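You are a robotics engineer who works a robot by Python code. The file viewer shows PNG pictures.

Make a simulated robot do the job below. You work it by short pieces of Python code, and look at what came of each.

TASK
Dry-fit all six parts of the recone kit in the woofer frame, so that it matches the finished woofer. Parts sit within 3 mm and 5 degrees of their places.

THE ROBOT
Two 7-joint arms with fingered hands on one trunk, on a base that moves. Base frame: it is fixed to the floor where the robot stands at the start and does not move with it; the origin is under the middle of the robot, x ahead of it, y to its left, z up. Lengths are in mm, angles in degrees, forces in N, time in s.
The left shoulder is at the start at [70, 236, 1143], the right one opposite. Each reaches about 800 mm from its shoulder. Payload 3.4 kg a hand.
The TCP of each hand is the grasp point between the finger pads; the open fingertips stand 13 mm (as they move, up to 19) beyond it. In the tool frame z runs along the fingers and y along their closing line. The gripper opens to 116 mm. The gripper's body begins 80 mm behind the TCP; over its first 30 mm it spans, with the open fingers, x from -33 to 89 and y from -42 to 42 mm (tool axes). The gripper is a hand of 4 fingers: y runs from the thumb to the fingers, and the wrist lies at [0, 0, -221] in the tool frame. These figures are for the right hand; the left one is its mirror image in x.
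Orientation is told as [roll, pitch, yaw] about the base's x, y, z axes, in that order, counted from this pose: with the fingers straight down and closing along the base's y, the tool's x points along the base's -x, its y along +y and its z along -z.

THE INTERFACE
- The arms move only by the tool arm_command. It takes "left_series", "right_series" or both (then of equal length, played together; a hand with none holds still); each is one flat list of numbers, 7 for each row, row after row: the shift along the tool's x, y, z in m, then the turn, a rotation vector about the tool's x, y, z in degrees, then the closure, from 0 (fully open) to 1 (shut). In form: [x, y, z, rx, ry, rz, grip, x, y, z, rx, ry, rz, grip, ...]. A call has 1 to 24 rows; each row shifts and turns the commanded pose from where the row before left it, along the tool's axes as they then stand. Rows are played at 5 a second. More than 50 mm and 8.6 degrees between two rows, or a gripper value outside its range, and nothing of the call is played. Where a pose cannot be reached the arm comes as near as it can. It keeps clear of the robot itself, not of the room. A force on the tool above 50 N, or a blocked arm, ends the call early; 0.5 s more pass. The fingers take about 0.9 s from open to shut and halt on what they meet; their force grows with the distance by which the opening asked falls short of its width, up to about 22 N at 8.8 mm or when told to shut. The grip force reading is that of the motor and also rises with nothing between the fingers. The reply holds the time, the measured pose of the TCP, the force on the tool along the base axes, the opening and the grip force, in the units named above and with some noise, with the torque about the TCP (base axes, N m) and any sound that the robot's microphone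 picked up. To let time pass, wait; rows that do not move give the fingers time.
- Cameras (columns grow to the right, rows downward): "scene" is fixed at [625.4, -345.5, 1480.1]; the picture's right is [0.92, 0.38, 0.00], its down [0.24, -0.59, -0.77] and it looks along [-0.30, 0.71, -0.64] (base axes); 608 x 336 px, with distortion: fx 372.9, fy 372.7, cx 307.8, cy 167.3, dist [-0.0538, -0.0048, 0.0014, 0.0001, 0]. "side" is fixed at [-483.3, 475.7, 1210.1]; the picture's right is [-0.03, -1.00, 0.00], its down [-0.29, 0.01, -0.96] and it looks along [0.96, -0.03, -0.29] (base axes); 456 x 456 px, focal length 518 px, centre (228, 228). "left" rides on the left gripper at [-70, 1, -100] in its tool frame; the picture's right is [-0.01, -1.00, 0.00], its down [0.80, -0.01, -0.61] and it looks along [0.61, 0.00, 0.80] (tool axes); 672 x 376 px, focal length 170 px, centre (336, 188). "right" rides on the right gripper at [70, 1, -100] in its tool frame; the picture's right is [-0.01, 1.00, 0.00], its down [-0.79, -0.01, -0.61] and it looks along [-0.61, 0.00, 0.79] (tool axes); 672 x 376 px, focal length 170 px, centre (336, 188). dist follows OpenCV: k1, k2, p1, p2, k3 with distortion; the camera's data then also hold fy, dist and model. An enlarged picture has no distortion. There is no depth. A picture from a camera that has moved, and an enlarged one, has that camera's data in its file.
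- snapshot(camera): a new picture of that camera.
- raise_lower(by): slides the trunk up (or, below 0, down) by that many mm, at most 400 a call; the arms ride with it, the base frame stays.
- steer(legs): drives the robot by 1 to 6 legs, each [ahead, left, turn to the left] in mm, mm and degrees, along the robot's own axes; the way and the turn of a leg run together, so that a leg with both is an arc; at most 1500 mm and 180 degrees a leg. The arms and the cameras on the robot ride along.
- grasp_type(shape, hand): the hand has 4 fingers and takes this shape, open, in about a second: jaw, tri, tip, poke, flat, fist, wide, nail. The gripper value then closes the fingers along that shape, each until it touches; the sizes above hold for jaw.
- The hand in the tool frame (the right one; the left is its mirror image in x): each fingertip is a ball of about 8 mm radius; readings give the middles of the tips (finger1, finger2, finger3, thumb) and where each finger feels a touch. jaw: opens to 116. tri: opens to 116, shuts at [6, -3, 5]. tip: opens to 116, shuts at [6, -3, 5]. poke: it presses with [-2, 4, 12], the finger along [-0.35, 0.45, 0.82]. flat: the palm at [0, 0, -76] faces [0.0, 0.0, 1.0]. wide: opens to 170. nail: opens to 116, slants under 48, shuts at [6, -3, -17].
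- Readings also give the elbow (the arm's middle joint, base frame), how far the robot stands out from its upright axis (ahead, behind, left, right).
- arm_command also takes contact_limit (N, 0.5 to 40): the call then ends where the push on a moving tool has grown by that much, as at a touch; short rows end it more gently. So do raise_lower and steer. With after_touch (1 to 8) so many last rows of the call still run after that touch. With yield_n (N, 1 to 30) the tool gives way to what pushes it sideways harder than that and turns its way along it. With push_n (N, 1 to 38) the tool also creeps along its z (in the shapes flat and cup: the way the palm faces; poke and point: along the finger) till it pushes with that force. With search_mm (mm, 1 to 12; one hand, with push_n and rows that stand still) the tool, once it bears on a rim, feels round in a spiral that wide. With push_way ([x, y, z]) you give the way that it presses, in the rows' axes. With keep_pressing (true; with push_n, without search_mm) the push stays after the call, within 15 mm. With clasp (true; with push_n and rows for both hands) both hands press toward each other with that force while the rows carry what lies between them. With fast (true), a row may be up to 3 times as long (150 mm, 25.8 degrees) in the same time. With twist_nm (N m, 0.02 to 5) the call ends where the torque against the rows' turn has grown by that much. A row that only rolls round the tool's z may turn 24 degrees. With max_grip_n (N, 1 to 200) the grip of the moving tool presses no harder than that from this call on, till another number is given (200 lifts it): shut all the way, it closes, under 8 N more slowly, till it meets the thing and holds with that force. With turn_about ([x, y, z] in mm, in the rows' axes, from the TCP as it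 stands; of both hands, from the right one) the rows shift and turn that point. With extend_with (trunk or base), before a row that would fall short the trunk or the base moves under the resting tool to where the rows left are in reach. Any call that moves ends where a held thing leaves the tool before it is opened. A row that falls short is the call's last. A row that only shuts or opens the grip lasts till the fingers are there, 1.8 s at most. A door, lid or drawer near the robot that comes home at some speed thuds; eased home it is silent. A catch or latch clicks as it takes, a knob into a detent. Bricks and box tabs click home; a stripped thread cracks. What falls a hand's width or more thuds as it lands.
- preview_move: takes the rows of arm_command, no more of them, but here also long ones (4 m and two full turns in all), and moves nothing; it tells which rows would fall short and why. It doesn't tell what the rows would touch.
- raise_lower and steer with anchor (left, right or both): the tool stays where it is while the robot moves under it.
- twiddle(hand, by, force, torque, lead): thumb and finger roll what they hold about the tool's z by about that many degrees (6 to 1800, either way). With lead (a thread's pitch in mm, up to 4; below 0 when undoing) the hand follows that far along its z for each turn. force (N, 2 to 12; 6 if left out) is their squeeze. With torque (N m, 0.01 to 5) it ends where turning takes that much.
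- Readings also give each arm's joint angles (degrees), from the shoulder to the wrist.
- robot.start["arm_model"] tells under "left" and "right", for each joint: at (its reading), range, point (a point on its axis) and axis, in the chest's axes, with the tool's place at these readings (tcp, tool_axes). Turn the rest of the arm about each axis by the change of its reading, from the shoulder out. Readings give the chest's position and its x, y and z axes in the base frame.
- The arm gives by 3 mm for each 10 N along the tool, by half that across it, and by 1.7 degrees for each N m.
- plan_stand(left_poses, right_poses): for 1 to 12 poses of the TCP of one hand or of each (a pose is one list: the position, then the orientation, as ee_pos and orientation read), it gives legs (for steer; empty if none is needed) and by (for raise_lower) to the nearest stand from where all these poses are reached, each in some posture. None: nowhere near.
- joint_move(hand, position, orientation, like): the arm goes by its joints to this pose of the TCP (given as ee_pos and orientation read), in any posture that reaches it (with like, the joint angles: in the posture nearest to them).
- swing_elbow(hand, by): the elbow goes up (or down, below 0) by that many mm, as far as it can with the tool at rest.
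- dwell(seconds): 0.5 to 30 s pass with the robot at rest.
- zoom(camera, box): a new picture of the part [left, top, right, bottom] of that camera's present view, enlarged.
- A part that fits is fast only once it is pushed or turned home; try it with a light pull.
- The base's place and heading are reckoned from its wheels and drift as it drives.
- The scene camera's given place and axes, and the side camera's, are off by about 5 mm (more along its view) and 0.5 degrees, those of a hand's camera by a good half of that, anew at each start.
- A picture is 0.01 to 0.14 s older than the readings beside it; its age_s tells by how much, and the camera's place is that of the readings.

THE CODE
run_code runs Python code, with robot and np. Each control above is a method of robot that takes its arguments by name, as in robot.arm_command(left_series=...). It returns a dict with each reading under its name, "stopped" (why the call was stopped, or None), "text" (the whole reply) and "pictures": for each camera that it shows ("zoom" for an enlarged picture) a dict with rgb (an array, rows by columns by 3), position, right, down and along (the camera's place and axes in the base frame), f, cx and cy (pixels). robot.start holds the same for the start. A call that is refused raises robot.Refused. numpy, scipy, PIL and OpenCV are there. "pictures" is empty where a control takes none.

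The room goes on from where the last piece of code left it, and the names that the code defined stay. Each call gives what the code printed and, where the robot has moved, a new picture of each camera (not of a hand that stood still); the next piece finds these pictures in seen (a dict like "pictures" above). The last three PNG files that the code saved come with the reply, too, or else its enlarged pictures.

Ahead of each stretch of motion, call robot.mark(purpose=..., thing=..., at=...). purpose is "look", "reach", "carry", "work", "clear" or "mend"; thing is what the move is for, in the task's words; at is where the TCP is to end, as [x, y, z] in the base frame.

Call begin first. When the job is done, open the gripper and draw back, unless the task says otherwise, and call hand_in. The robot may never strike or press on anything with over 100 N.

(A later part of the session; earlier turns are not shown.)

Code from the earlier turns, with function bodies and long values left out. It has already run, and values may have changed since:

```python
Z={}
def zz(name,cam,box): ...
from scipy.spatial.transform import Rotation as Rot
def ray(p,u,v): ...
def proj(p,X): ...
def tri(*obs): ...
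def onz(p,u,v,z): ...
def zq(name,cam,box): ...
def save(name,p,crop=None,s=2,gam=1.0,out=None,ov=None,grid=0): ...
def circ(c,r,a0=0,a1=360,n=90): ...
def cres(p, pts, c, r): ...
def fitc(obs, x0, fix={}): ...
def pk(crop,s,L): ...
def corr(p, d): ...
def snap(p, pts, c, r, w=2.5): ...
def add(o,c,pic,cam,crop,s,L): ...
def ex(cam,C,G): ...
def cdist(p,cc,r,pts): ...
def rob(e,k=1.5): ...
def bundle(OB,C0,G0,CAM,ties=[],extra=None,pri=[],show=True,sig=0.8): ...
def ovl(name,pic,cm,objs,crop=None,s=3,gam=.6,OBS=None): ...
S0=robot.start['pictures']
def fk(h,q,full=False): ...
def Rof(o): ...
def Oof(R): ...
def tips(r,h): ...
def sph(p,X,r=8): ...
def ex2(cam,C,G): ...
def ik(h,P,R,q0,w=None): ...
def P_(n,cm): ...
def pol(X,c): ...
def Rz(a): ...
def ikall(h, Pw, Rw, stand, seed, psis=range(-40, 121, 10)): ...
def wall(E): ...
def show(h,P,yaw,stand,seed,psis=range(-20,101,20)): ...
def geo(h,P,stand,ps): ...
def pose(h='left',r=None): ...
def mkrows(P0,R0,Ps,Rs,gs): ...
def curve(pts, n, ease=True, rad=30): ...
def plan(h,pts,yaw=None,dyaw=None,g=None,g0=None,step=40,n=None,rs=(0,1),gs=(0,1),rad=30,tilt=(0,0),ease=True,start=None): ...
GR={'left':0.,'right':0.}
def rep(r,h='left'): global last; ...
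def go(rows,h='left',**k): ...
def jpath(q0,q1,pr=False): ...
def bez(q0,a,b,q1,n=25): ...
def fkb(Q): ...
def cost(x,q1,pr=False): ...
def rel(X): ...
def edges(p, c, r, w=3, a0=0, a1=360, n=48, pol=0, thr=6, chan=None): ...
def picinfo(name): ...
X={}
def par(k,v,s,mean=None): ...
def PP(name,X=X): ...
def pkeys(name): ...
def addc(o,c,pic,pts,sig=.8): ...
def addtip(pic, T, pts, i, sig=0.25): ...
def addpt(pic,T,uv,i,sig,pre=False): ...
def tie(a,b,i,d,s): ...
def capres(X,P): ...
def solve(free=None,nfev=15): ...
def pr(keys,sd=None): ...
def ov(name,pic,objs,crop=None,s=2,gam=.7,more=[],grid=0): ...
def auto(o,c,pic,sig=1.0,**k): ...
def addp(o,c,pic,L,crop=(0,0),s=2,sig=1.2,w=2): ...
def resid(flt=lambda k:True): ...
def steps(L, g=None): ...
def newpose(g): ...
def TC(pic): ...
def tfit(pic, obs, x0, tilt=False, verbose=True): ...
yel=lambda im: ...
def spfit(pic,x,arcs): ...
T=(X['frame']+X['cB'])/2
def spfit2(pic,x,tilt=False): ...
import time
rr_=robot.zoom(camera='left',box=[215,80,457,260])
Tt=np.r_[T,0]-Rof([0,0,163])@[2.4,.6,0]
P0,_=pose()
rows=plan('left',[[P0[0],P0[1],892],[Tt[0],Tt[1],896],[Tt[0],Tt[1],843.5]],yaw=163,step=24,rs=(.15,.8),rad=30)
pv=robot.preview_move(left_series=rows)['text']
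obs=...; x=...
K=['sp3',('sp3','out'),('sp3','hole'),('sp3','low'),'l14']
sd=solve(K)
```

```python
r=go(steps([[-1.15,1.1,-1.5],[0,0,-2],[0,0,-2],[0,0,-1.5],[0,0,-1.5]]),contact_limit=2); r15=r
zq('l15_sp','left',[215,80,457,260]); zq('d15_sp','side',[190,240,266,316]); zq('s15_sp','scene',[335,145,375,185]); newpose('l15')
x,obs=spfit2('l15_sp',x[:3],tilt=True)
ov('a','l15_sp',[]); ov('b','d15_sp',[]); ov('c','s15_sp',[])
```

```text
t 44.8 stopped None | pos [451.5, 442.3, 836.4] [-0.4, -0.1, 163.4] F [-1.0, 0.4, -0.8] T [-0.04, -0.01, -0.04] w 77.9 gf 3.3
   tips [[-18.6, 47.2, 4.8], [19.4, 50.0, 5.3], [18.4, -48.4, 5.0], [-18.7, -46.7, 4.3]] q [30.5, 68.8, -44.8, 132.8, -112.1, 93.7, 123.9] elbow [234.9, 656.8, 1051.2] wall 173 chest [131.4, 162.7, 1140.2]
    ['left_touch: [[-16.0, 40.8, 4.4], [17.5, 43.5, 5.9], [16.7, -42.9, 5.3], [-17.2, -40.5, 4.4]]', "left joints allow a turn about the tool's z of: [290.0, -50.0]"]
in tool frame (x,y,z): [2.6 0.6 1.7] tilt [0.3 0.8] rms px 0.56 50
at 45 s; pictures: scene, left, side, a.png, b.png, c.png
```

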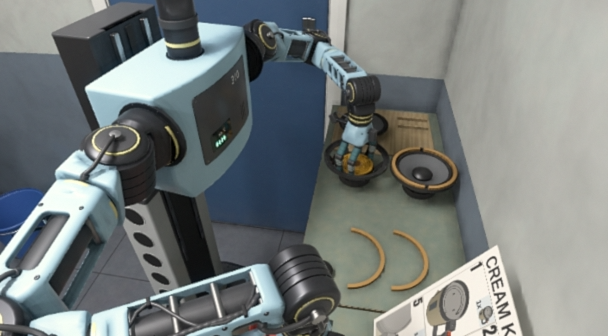

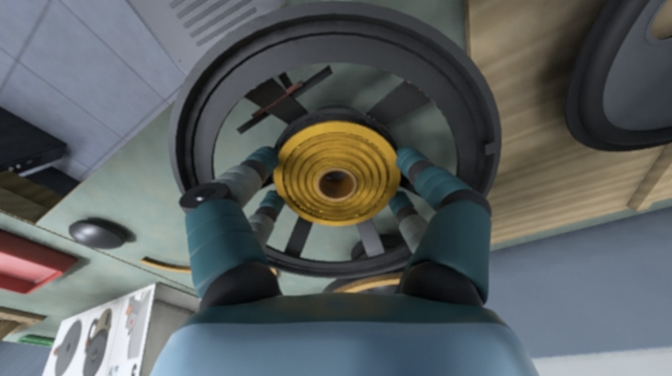

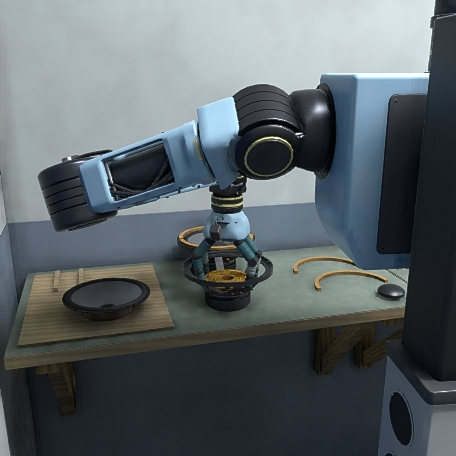

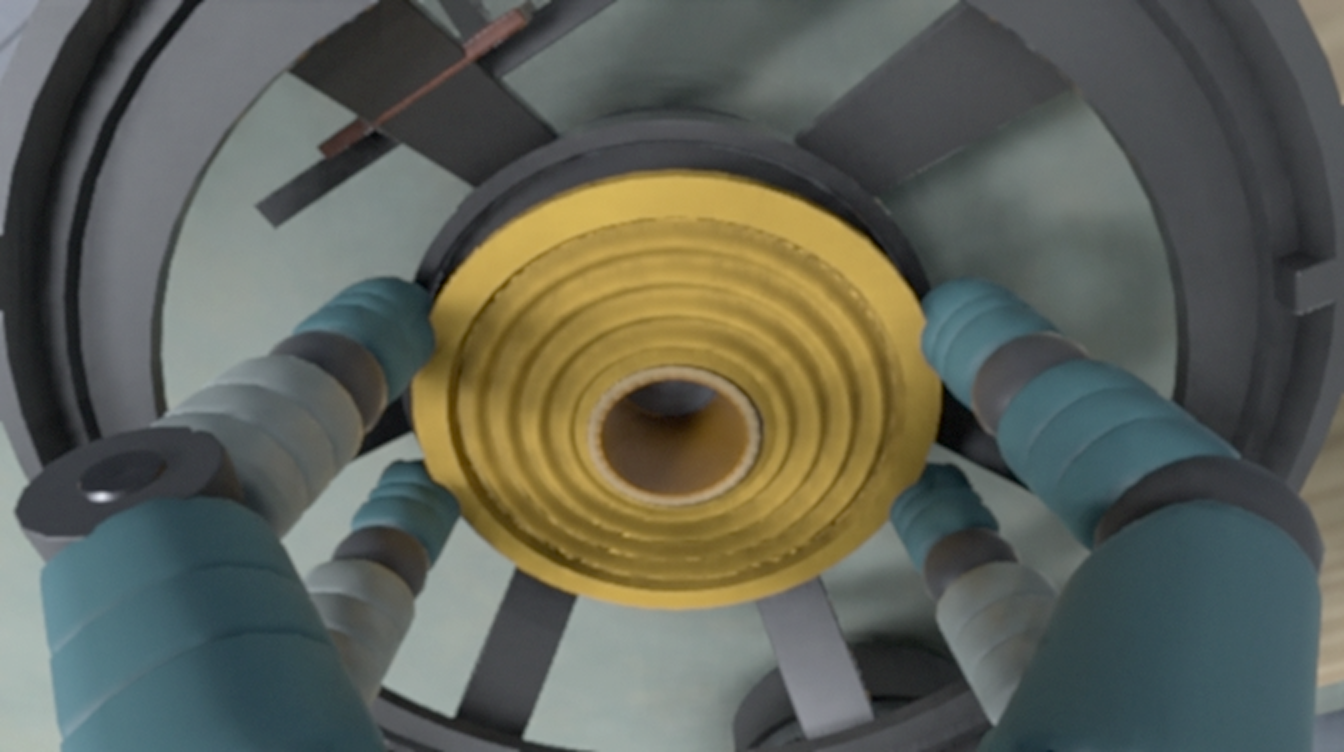

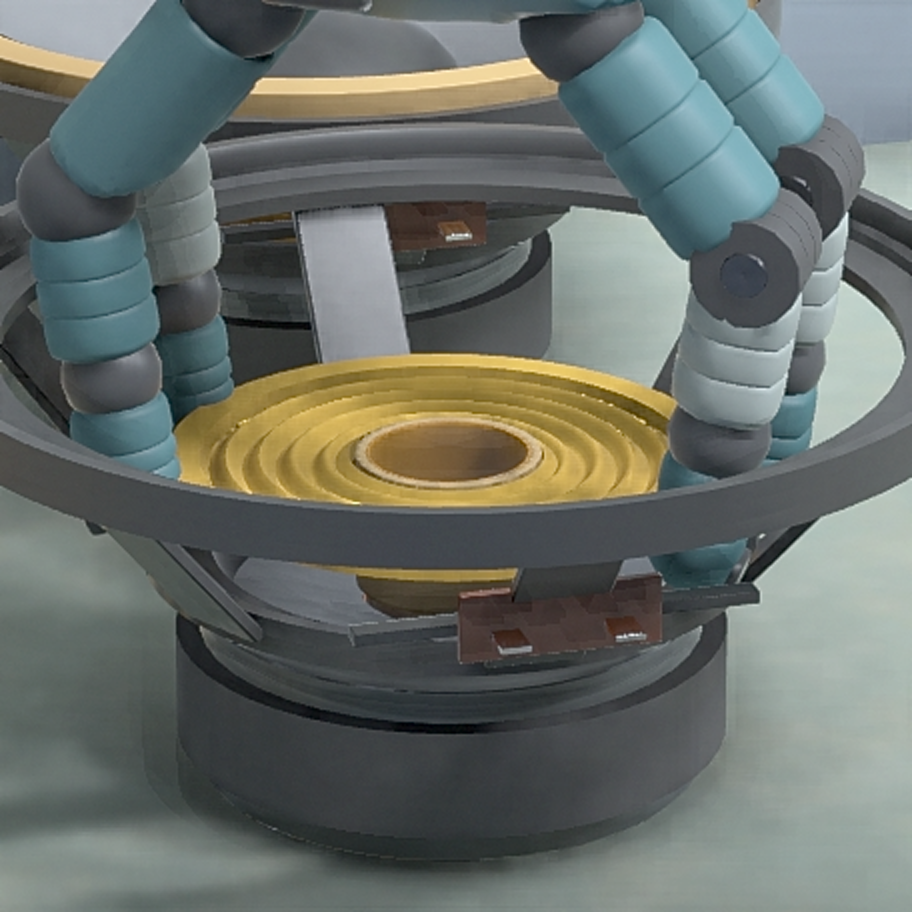

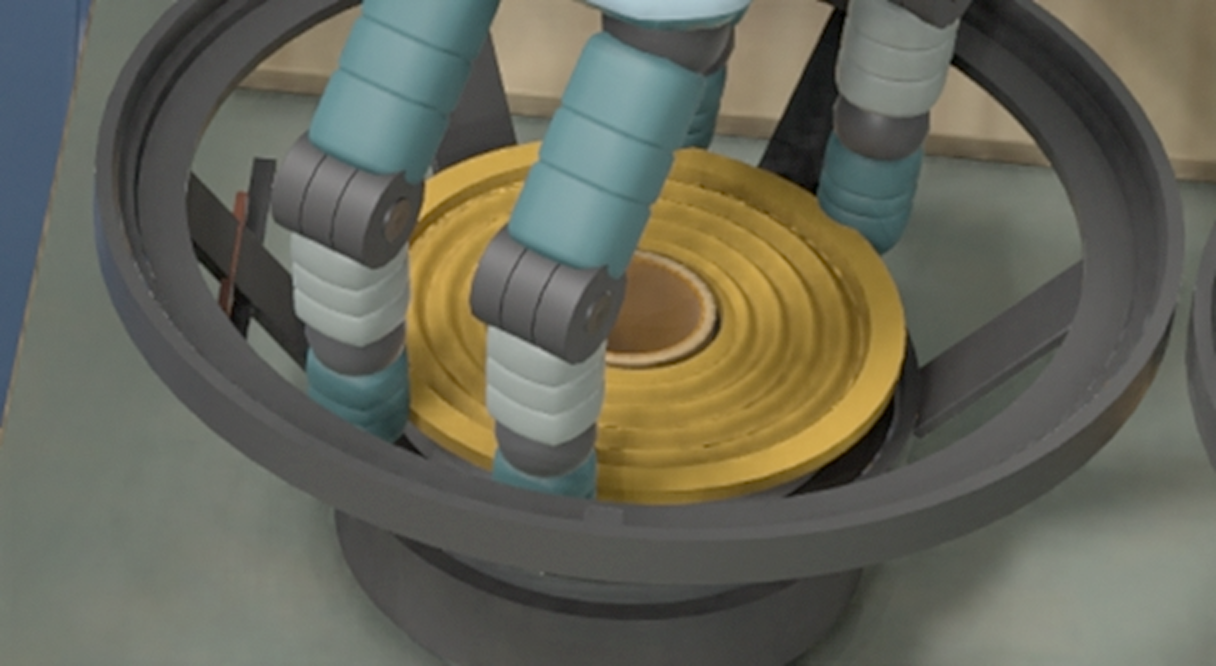

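```python
robot.mark(purpose='clear',thing='spider',at=[451,442,935])
r=go(steps([[0,0,-0.5],[0,0,0]],g=[0.27,0.225]))
zq('l16_sp','left',[215,80,457,260]); zq('d16_sp','side',[190,240,266,316]); zq('s16_sp','scene',[335,145,375,185]); newpose('l16')
ov('a','l16_sp',[]); ov('b','d16_sp',[]); ov('c','s16_sp',[])
for dz in(0,80,100,130,160):
    s=(125,160,4.8,1140+dz)
    print(dz,[ (round(geo('left',P,s,ps)[0]),round(geo('left',P,s,ps)[1][0])) for P in((415,665,806),(415,665,880)) for ps in(-25,0)], proj(S0['scene'],np.array([536,-135,1120+dz+55])))
```

```text
t 46.4 stopped None | pos [451.2, 440.5, 834.6] [-0.5, -0.1, 163.4] F [-0.2, -0.5, 0.2] T [-0.02, 0.02, 0.05] w 88.5 gf 0.1
   tips [[-18.8, 52.6, 3.9], [19.0, 51.9, 4.9], [19.0, -53.2, 3.3], [-17.3, -53.3, 3.5]] q [30.4, 68.8, -44.9, 132.8, -112.2, 93.6, 123.9] elbow [234.1, 656.7, 1047.7] wall 173 chest [131.4, 162.7, 1140.2]
    ["left joints allow a turn about the tool's z of: [290.0, -50.0]"]
0 [(370, 171), (370, 137), (355, 157), (355, 134)] [[305.7 257.9]]
80 [(402, 187), (402, 147), (372, 172), (372, 138)] [[305.3 200.6]]
100 [(412, 192), (412, 151), (379, 176), (379, 140)] [[305.2 183.2]]
130 [(429, 199), (429, 157), (391, 182), (391, 143)] [[305.  154.2]]
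160 [(446, 206), (446, 164), (405, 189), (405, 148)] [[304.8 121.3]]
at 46 s; pictures: scene, left, side, a.png, b.png, c.png
```

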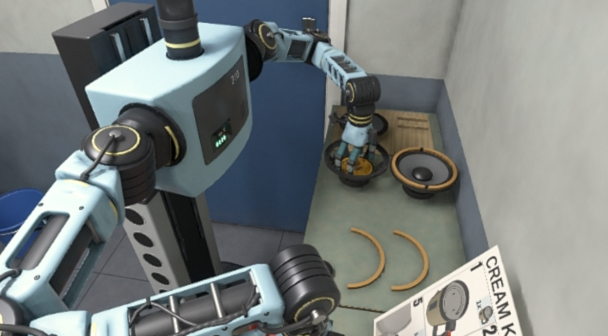

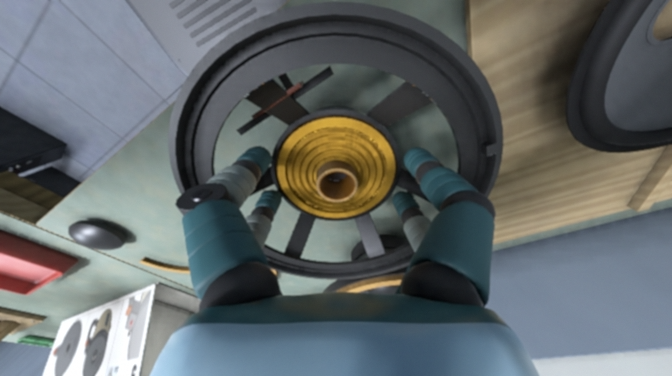

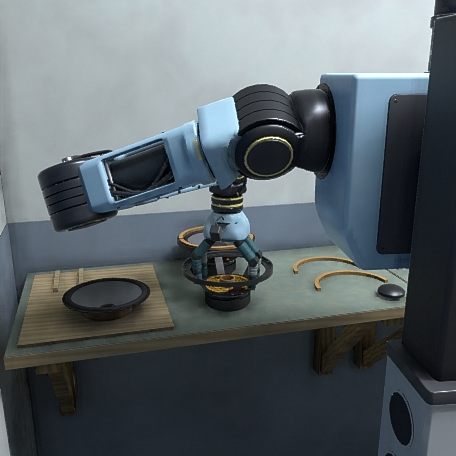

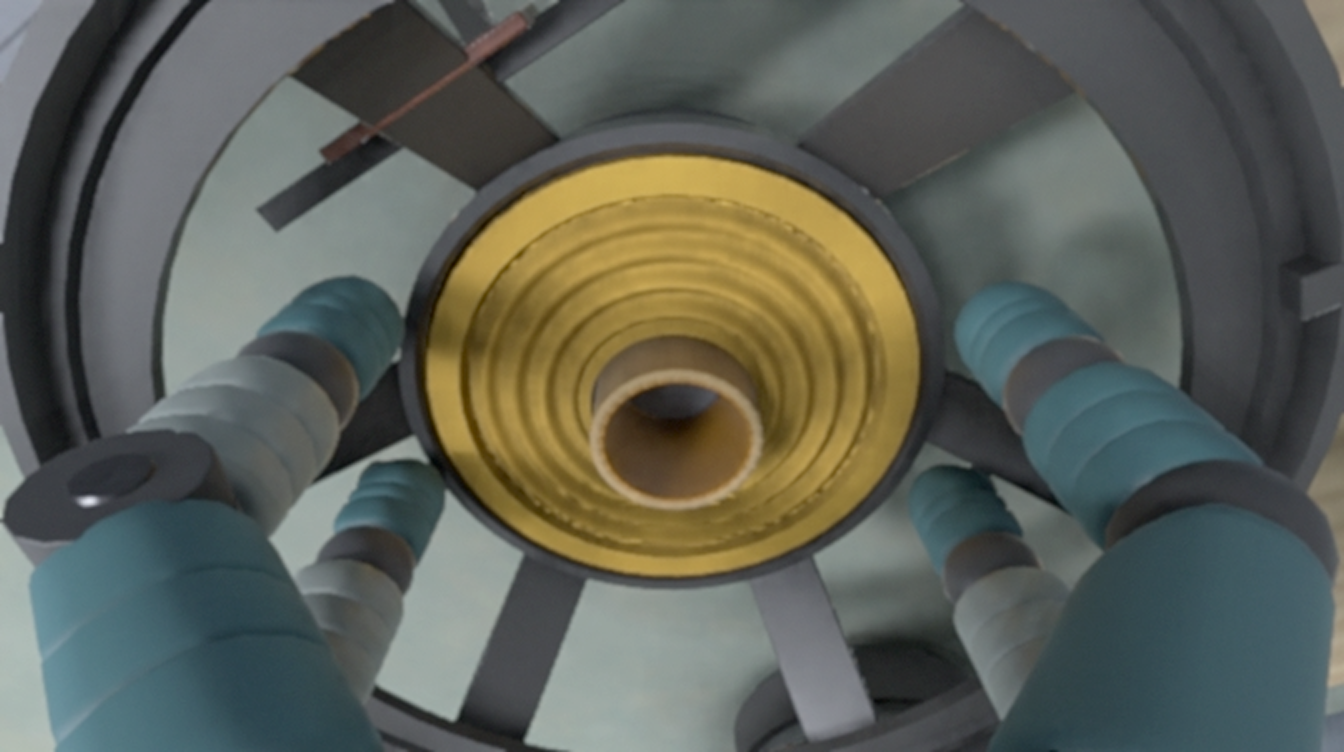

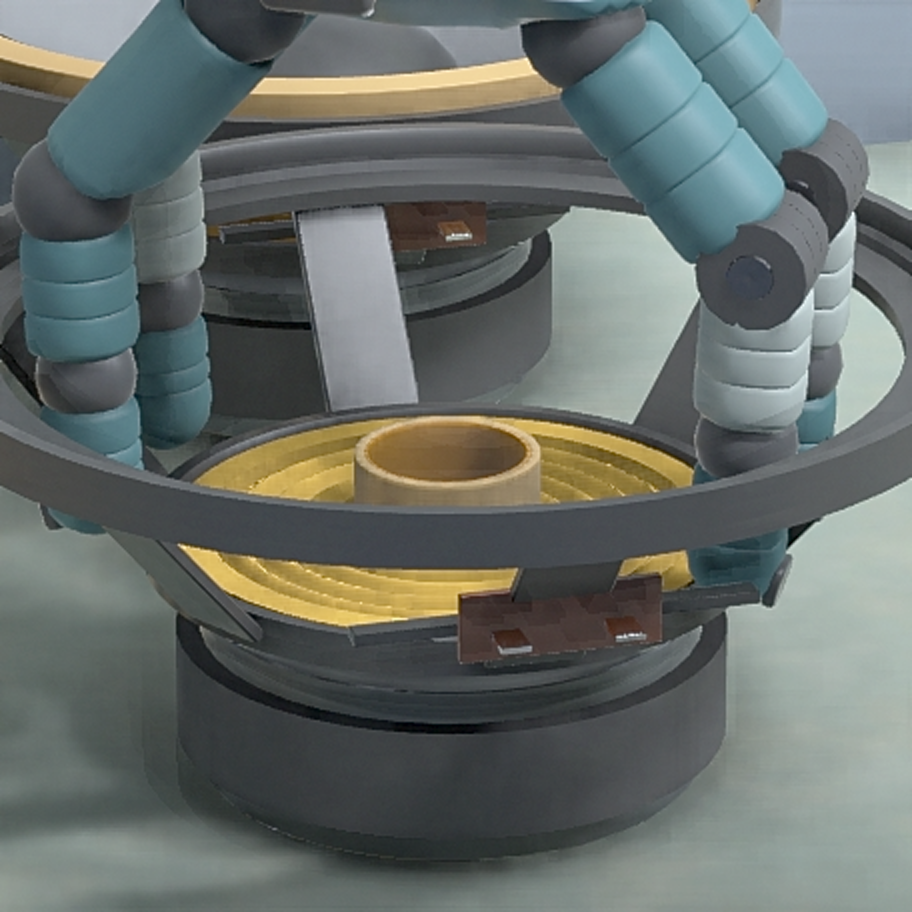

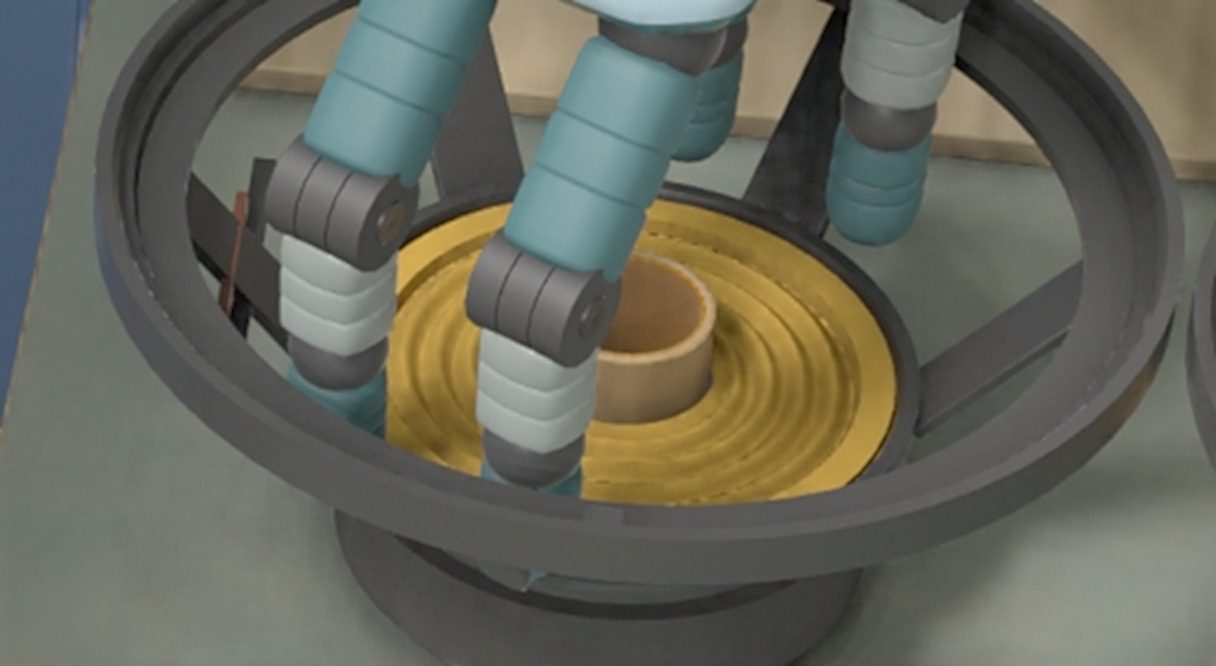

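```python
r=robot.raise_lower(by=80); rep(r)
Cn=X['cone'].copy(); print(Cn,X['cone','out'])
robot.mark(purpose='reach',thing='cone',at=[Cn[0],Cn[1],810])
r=robot.grasp_type(shape='wide',hand='left'); rep(r); GR['left']=0.
zq('l17_frame','left',[230,10,442,220]); newpose('l17')
P0,_=pose()
rows=plan('left',[[Cn[0],Cn[1],895],[Cn[0],Cn[1],822]],yaw=163,g=0,step=26,rad=45)
pv=robot.preview_move(left_series=rows)['text']; print(len(rows)//7,pv)
if pv.startswith('every'):
    r=go(rows); r18=r
    zq('l18_cone','left',[140,0,532,270]); zq('d18_cone','side',[40,225,180,335]); zq('s18_cone','scene',[328,90,400,150]); newpose('l18')
    ov('a','l18_cone',['cone']); ov('b','d18_cone',['cone'],more=[(sph(PP('d18_cone'),T_),(255,255,0)) for T_ in tips(r,'left')]); ov('c','l17_frame',['frame'])
```

```text
t 47.8 stopped None | pos [450.4, 441.9, 912.9] [-0.4, -0.1, 163.4] F [-0.7, -0.3, 0.4] T [-0.03, -0.02, 0.0] w 88.9 gf 0.0
   tips [[-18.8, 52.6, 3.9], [19.0, 51.9, 4.9], [19.0, -53.2, 3.3], [-17.3, -53.3, 3.5]] q [29.9, 68.6, -45.0, 132.5, -112.8, 93.3, 123.7] elbow [236.4, 659.3, 1129.0] wall 171 chest [132.2, 162.1, 1220.9]
[414.7 665.7] [819.9  80. ]
t 48.7 stopped None | pos [450.8, 441.2, 914.0] [-0.5, -0.1, 163.4] F [-0.2, 0.5, -0.7] T [0.0, 0.03, 0.0] w 168.6 gf 0.1
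   tips [[-19.2, 91.5, -11.6], [19.1, 93.3, -12.8], [19.1, -92.9, -11.4], [-18.0, -93.7, -14.2]] q [30.0, 68.6, -44.8, 132.7, -112.6, 93.5, 123.8] elbow [236.4, 659.3, 1129.0] wall 171 chest [132.5, 162.1, 1220.4]
13 every row is in reach
left fingertips at the last pose, as now bent (base frame): [[371.0, 585.0, 832.0], [406.0, 571.0, 834.0], [461.0, 749.0, 833.0], [426.0, 761.0, 835.0]]
t 52.0 stopped None | pos [415.1, 667.2, 823.0] [0.1, 0.0, 162.8] F [0.5, 0.4, 0.4] T [0.01, -0.02, -0.02] w 168.9 gf 0.1
   tips [[-18.9, 92.4, -12.4], [19.1, 95.0, -13.7], [18.1, -93.9, -13.2], [-18.3, -94.8, -13.3]] q [16.1, 95.1, -53.0, 105.5, -95.4, 53.3, 82.2] elbow [171.5, 679.6, 1226.2] wall 137 chest [132.1, 162.6, 1220.4]
    ["left joints allow a turn about the tool's z of: [250.0, -90.0]"]
at 52 s; pictures: scene, right, left, side, a.png, b.png, c.png
```

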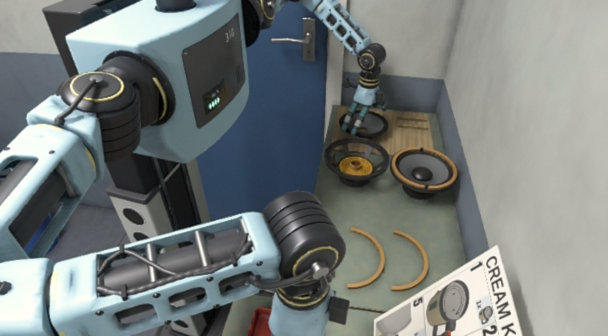

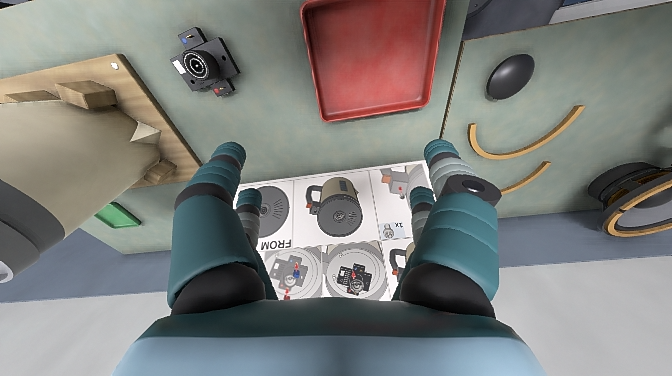

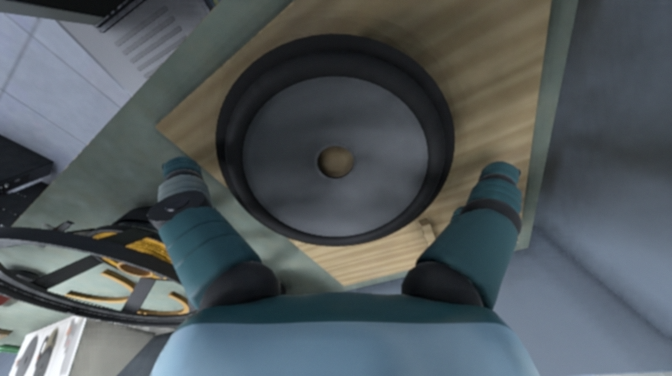

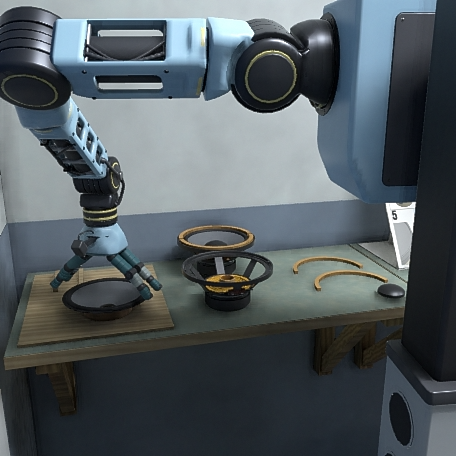

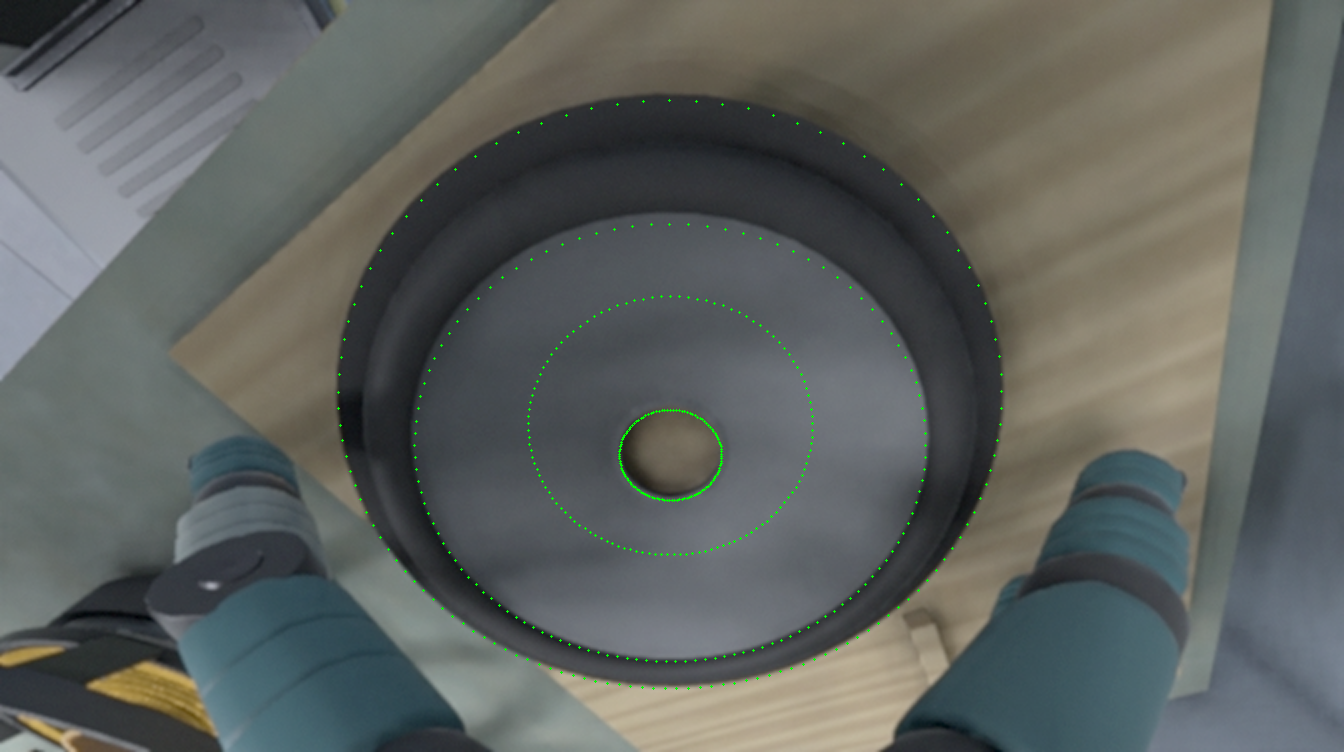

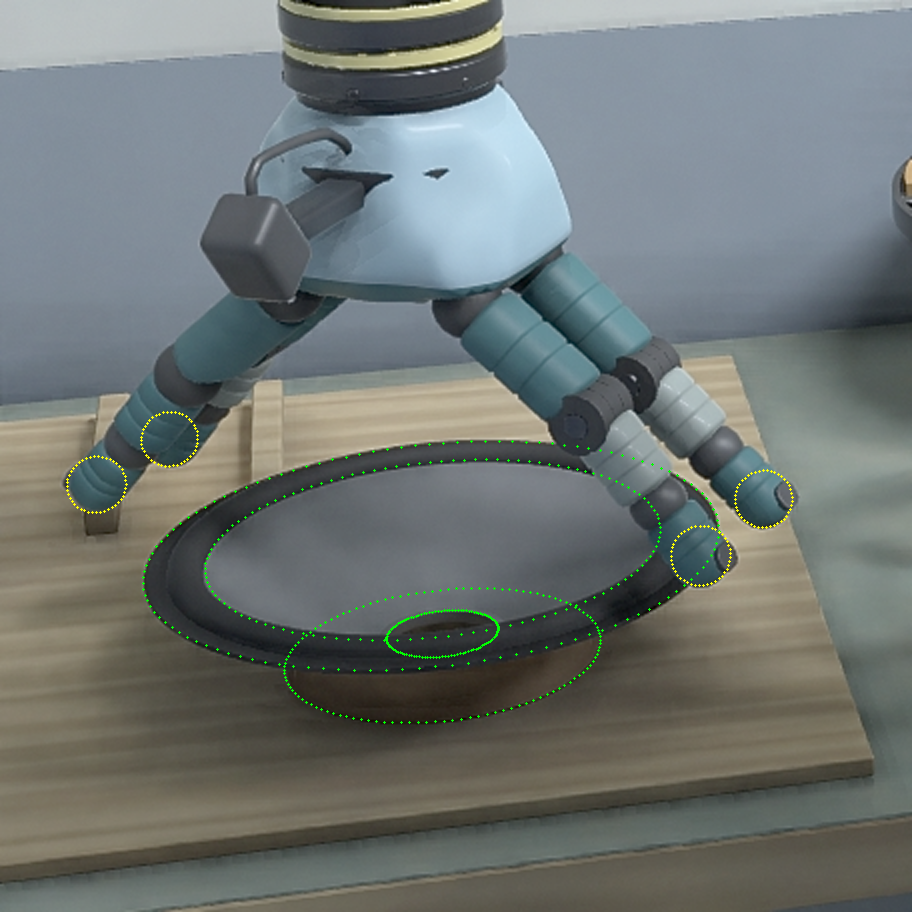

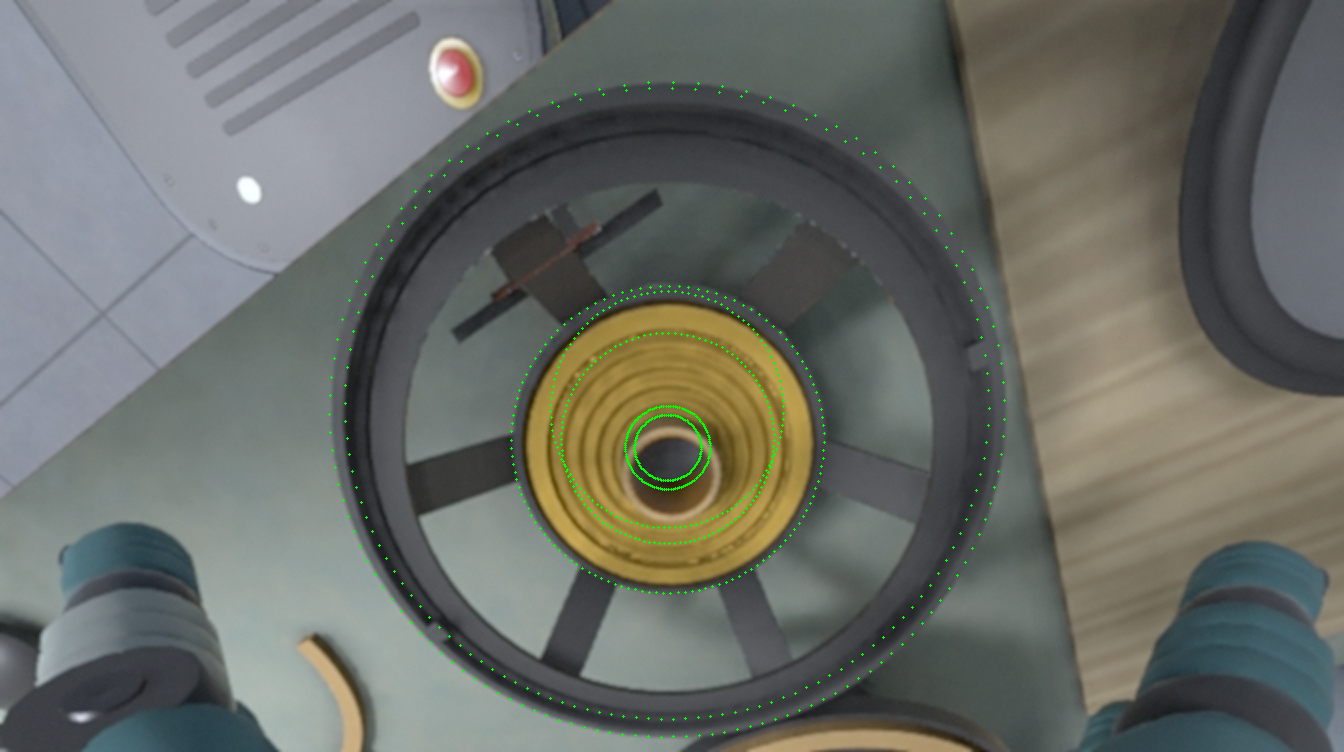

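```python
def conefit(pic,x,tilt=False,arcs=[(-55,55,18),(118,242,22)],out='a',hole=True,w0=7):
    p=TC(pic); x=np.array(x,float)[:3]; xt=np.r_[x,0,0]
    def camt(x):
        q=dict(p)
        if len(x)>3:
            Rt=Rot.from_rotvec([np.radians(x[3]),np.radians(x[4]),0]).as_matrix().T
            q['position']=Rt@(p['position']-x[:3])+x[:3]
            for a in('right','down','along'): q[a]=Rt@p[a]
        return q
    for w in(w0,3,2):
        q=camt(x)
        E=lambda dz,r,arcs,pol,thr:np.concatenate([edges(q,x[:3]+[0,0,dz],r,w=w,a0=a,a1=b,n=n,pol=pol,thr=thr) for a,b,n in arcs])
        obs=[(0,80.,E(0,80.,arcs,1,5)),(0.3,63.7,E(0.3,63.7,[(-80,80,14),(100,260,14)],-1,5))]
        if hole and w<w0: obs.append((-27.2,15.7,E(-27.2,15.7,[(110,250,12)],0,6)))
        x=tfit(pic,obs,x[:3],tilt=tilt and w<w0,verbose=w==2)
    q=camt(x)
    if out: save(out,Z[pic],None,2,.55,ov=[(proj(q,circ(x[:3]+[0,0,dz],r))-.5,(0,255,0)) for dz,r,_ in obs]+[(o[2]-.5,(255,0,0)) for o in obs])
    return x,obs
xc,obs=conefit('l18_cone',[0,0,-3],tilt=True,arcs=[(-70,70,18),(100,260,22)])
zq('l18_b','left',[215,25,457,160]); save('b',Z['l18_b'],None,2,.45)
zq('d18_b','side',[58,268,110,320]); save('c',Z['d18_b'],None,2,.45)
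```

```text
in tool frame (x,y,z): [-0.8  1.8  2.3] tilt [ 0.3 -0.4] rms px 0.34 76
at 52 s; pictures: a.png, b.png, c.png
```

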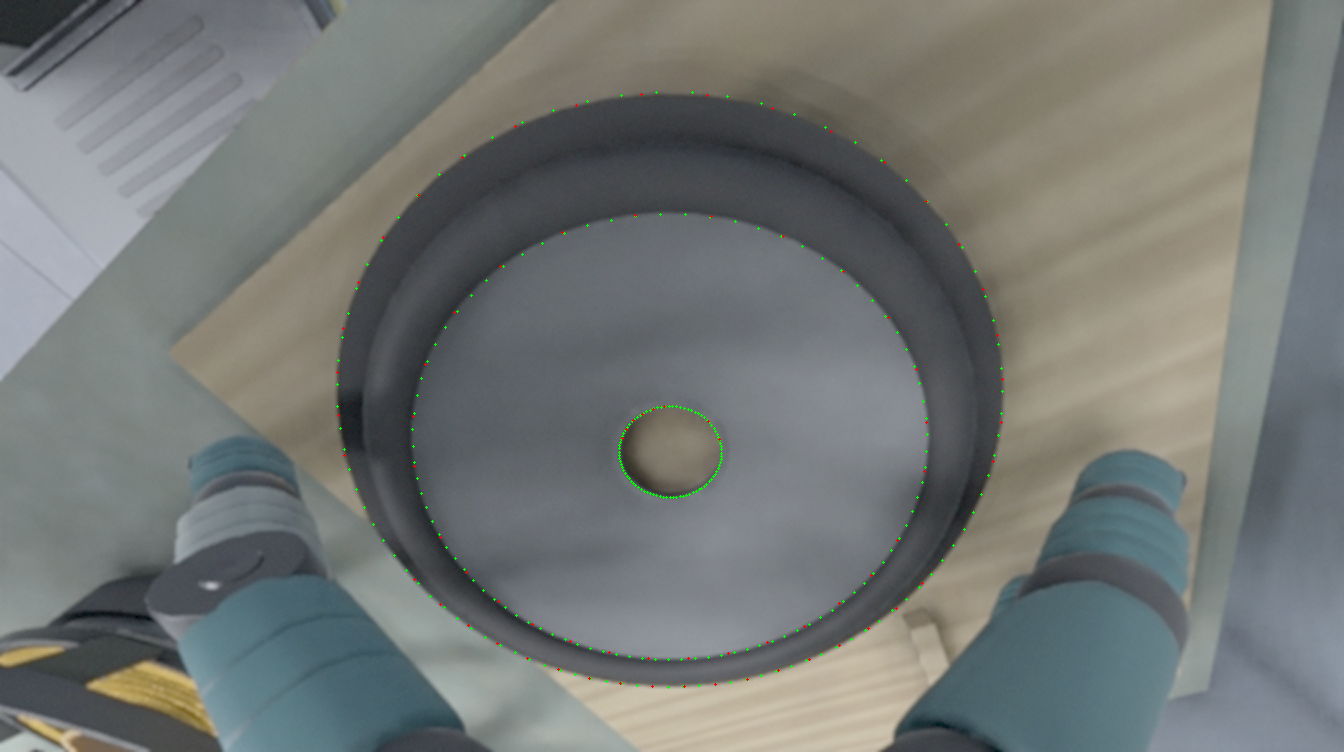

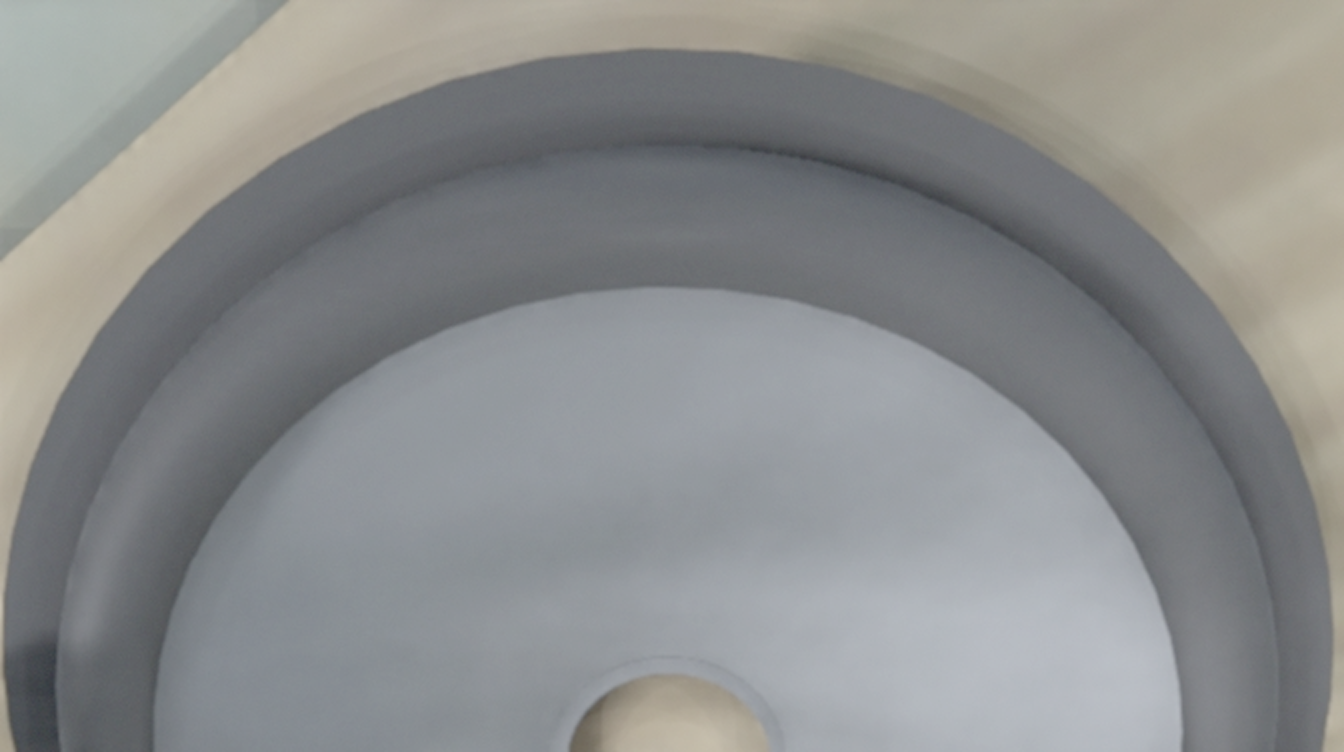

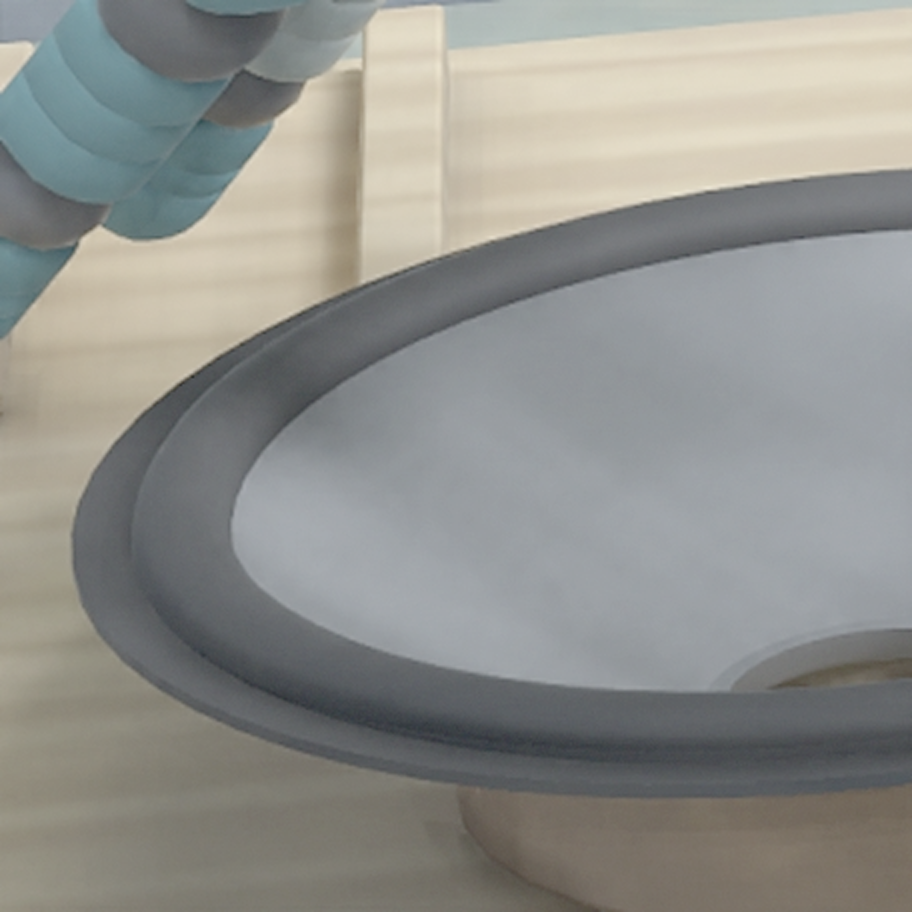

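```python
rows=[-.0008,.0016,.007,0,0,0,0]+[0,0,.005,0,0,0,0]+[0,0,.002,0,0,0,0]+[0,0,0,0,0,0,0.2]
r=go(rows,max_grip_n=2); r19=r
zq('l19_cone','left',[140,0,532,270]); zq('d19_cone','side',[40,235,180,335]); newpose('l19')
xc,obs=conefit('l19_cone',[0,0,11.5],tilt=True,arcs=[(-40,40,14),(120,240,22)])
ov('b','d19_cone',['cone'],more=[(sph(PP('d19_cone'),T_),(255,255,0)) for T_ in tips(r,'left')])
```

```text
t 54.0 stopped None | pos [414.1, 666.0, 808.8] [0.0, 0.0, 162.9] F [0.3, 0.8, 3.8] T [0.02, -0.01, 0.03] w 158.3 gf 1.9
   tips [[-20.4, 87.2, -8.1], [18.5, 86.5, -8.4], [19.3, -88.0, -8.9], [-17.4, -86.8, -8.6]] q [15.3, 93.2, -53.6, 104.3, -97.3, 52.3, 82.9] elbow [175.3, 679.2, 1218.9] wall 138 chest [131.9, 162.5, 1220.4]
    ['left_touch: [[-18.3, 77.6, -11.3], [17.1, 77.2, -12.2], [18.2, -78.3, -12.1], [-17.3, -78.4, -12.2]]', "left joints allow a turn about the tool's z of: [250.0, -90.0]"]
in tool frame (x,y,z): [  0.1  -0.1 -11.4] tilt [ 0.2 -0.5] rms px 0.42 74
at 54 s; pictures: scene, left, side, a.png, b.png
```

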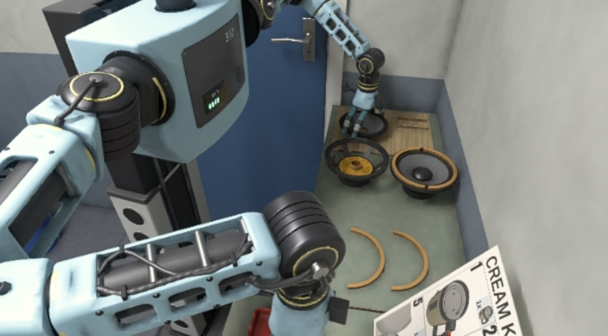

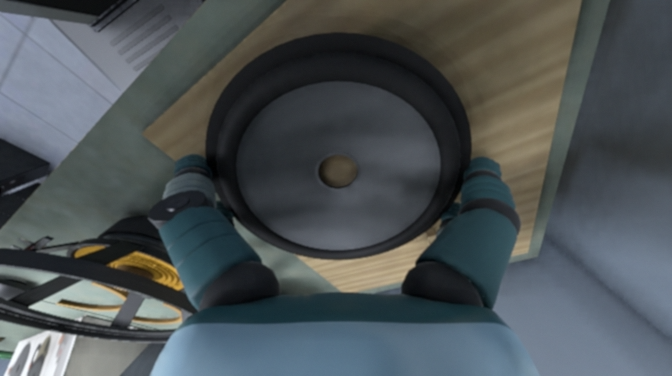

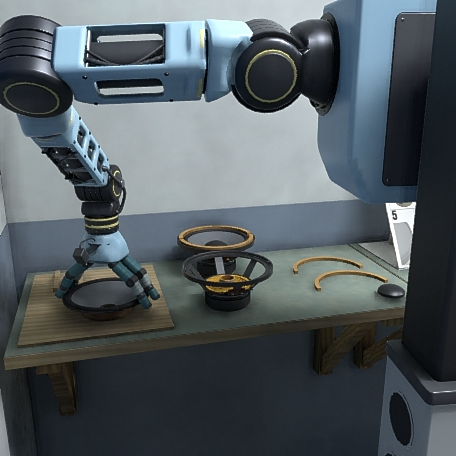

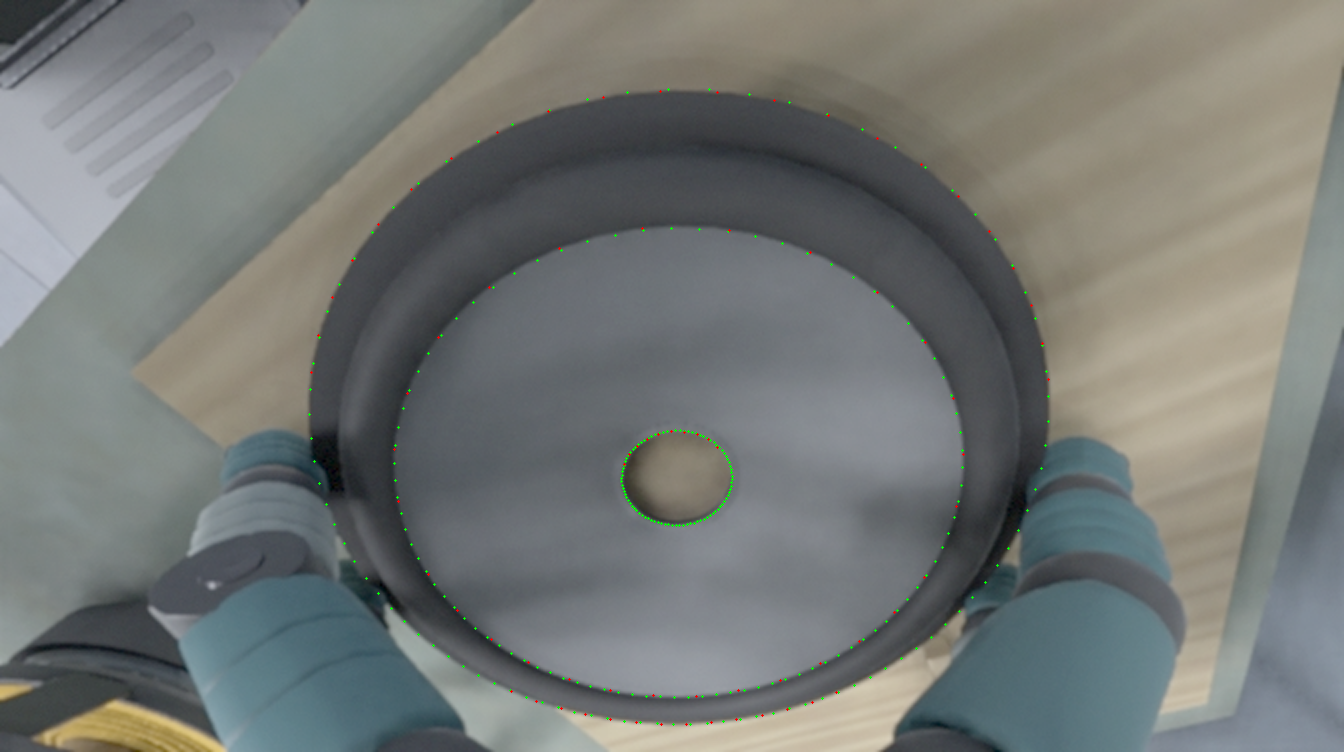

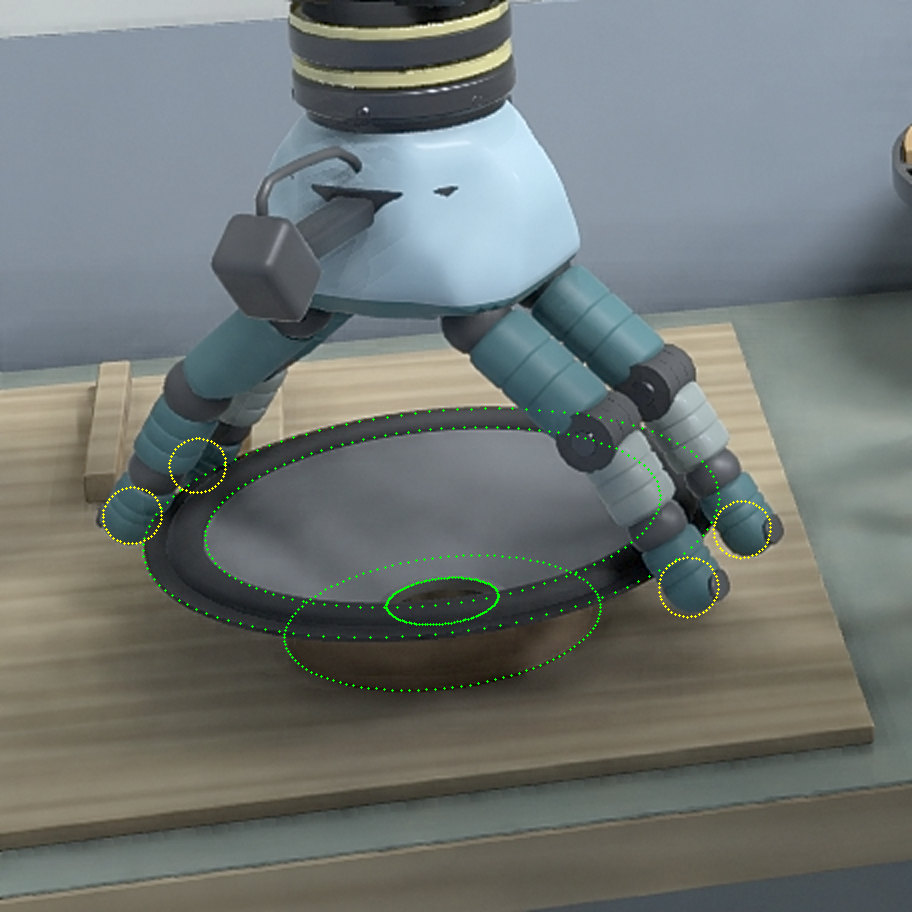

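```python
robot.mark(purpose='carry',thing='cone',at=[T[0],T[1],860])
r=go(steps([[0,0,3.5],[0,0,3.5]])); r20=r
zq('l20_cone','left',[140,0,532,270]); zq('d20_cone','side',[40,235,180,335])
xc,obs=conefit('l20_cone',xc,tilt=True,arcs=[(-40,40,14),(120,240,22)],w0=9)
ov('b','d20_cone',['cone'])
```

```text
t 55.0 stopped None | pos [413.6, 665.1, 815.0] [0.1, 0.0, 162.9] F [0.6, 0.9, 0.7] T [-0.01, -0.01, -0.02] w 156.4 gf 2.1
   tips [[-18.4, 84.5, -5.4], [19.0, 87.5, -8.3], [18.9, -85.6, -7.9], [-18.0, -84.4, -7.4]] q [15.5, 94.3, -53.4, 105.2, -96.5, 52.5, 82.9] elbow [171.3, 678.6, 1224.5] wall 138 chest [130.6, 164.2, 1222.0]
    ['left_touch: [[-16.6, 76.5, -5.1], -, [17.5, -78.7, -5.9], [-16.7, -78.5, -6.7]]', "left joints allow a turn about the tool's z of: [250.0, -90.0]"]
in tool frame (x,y,z): [ 0.9 -0.5 -5.5] tilt [ 0.2 -1.1] rms px 0.37 75
at 55 s; pictures: scene, left, side, a.png, b.png
```

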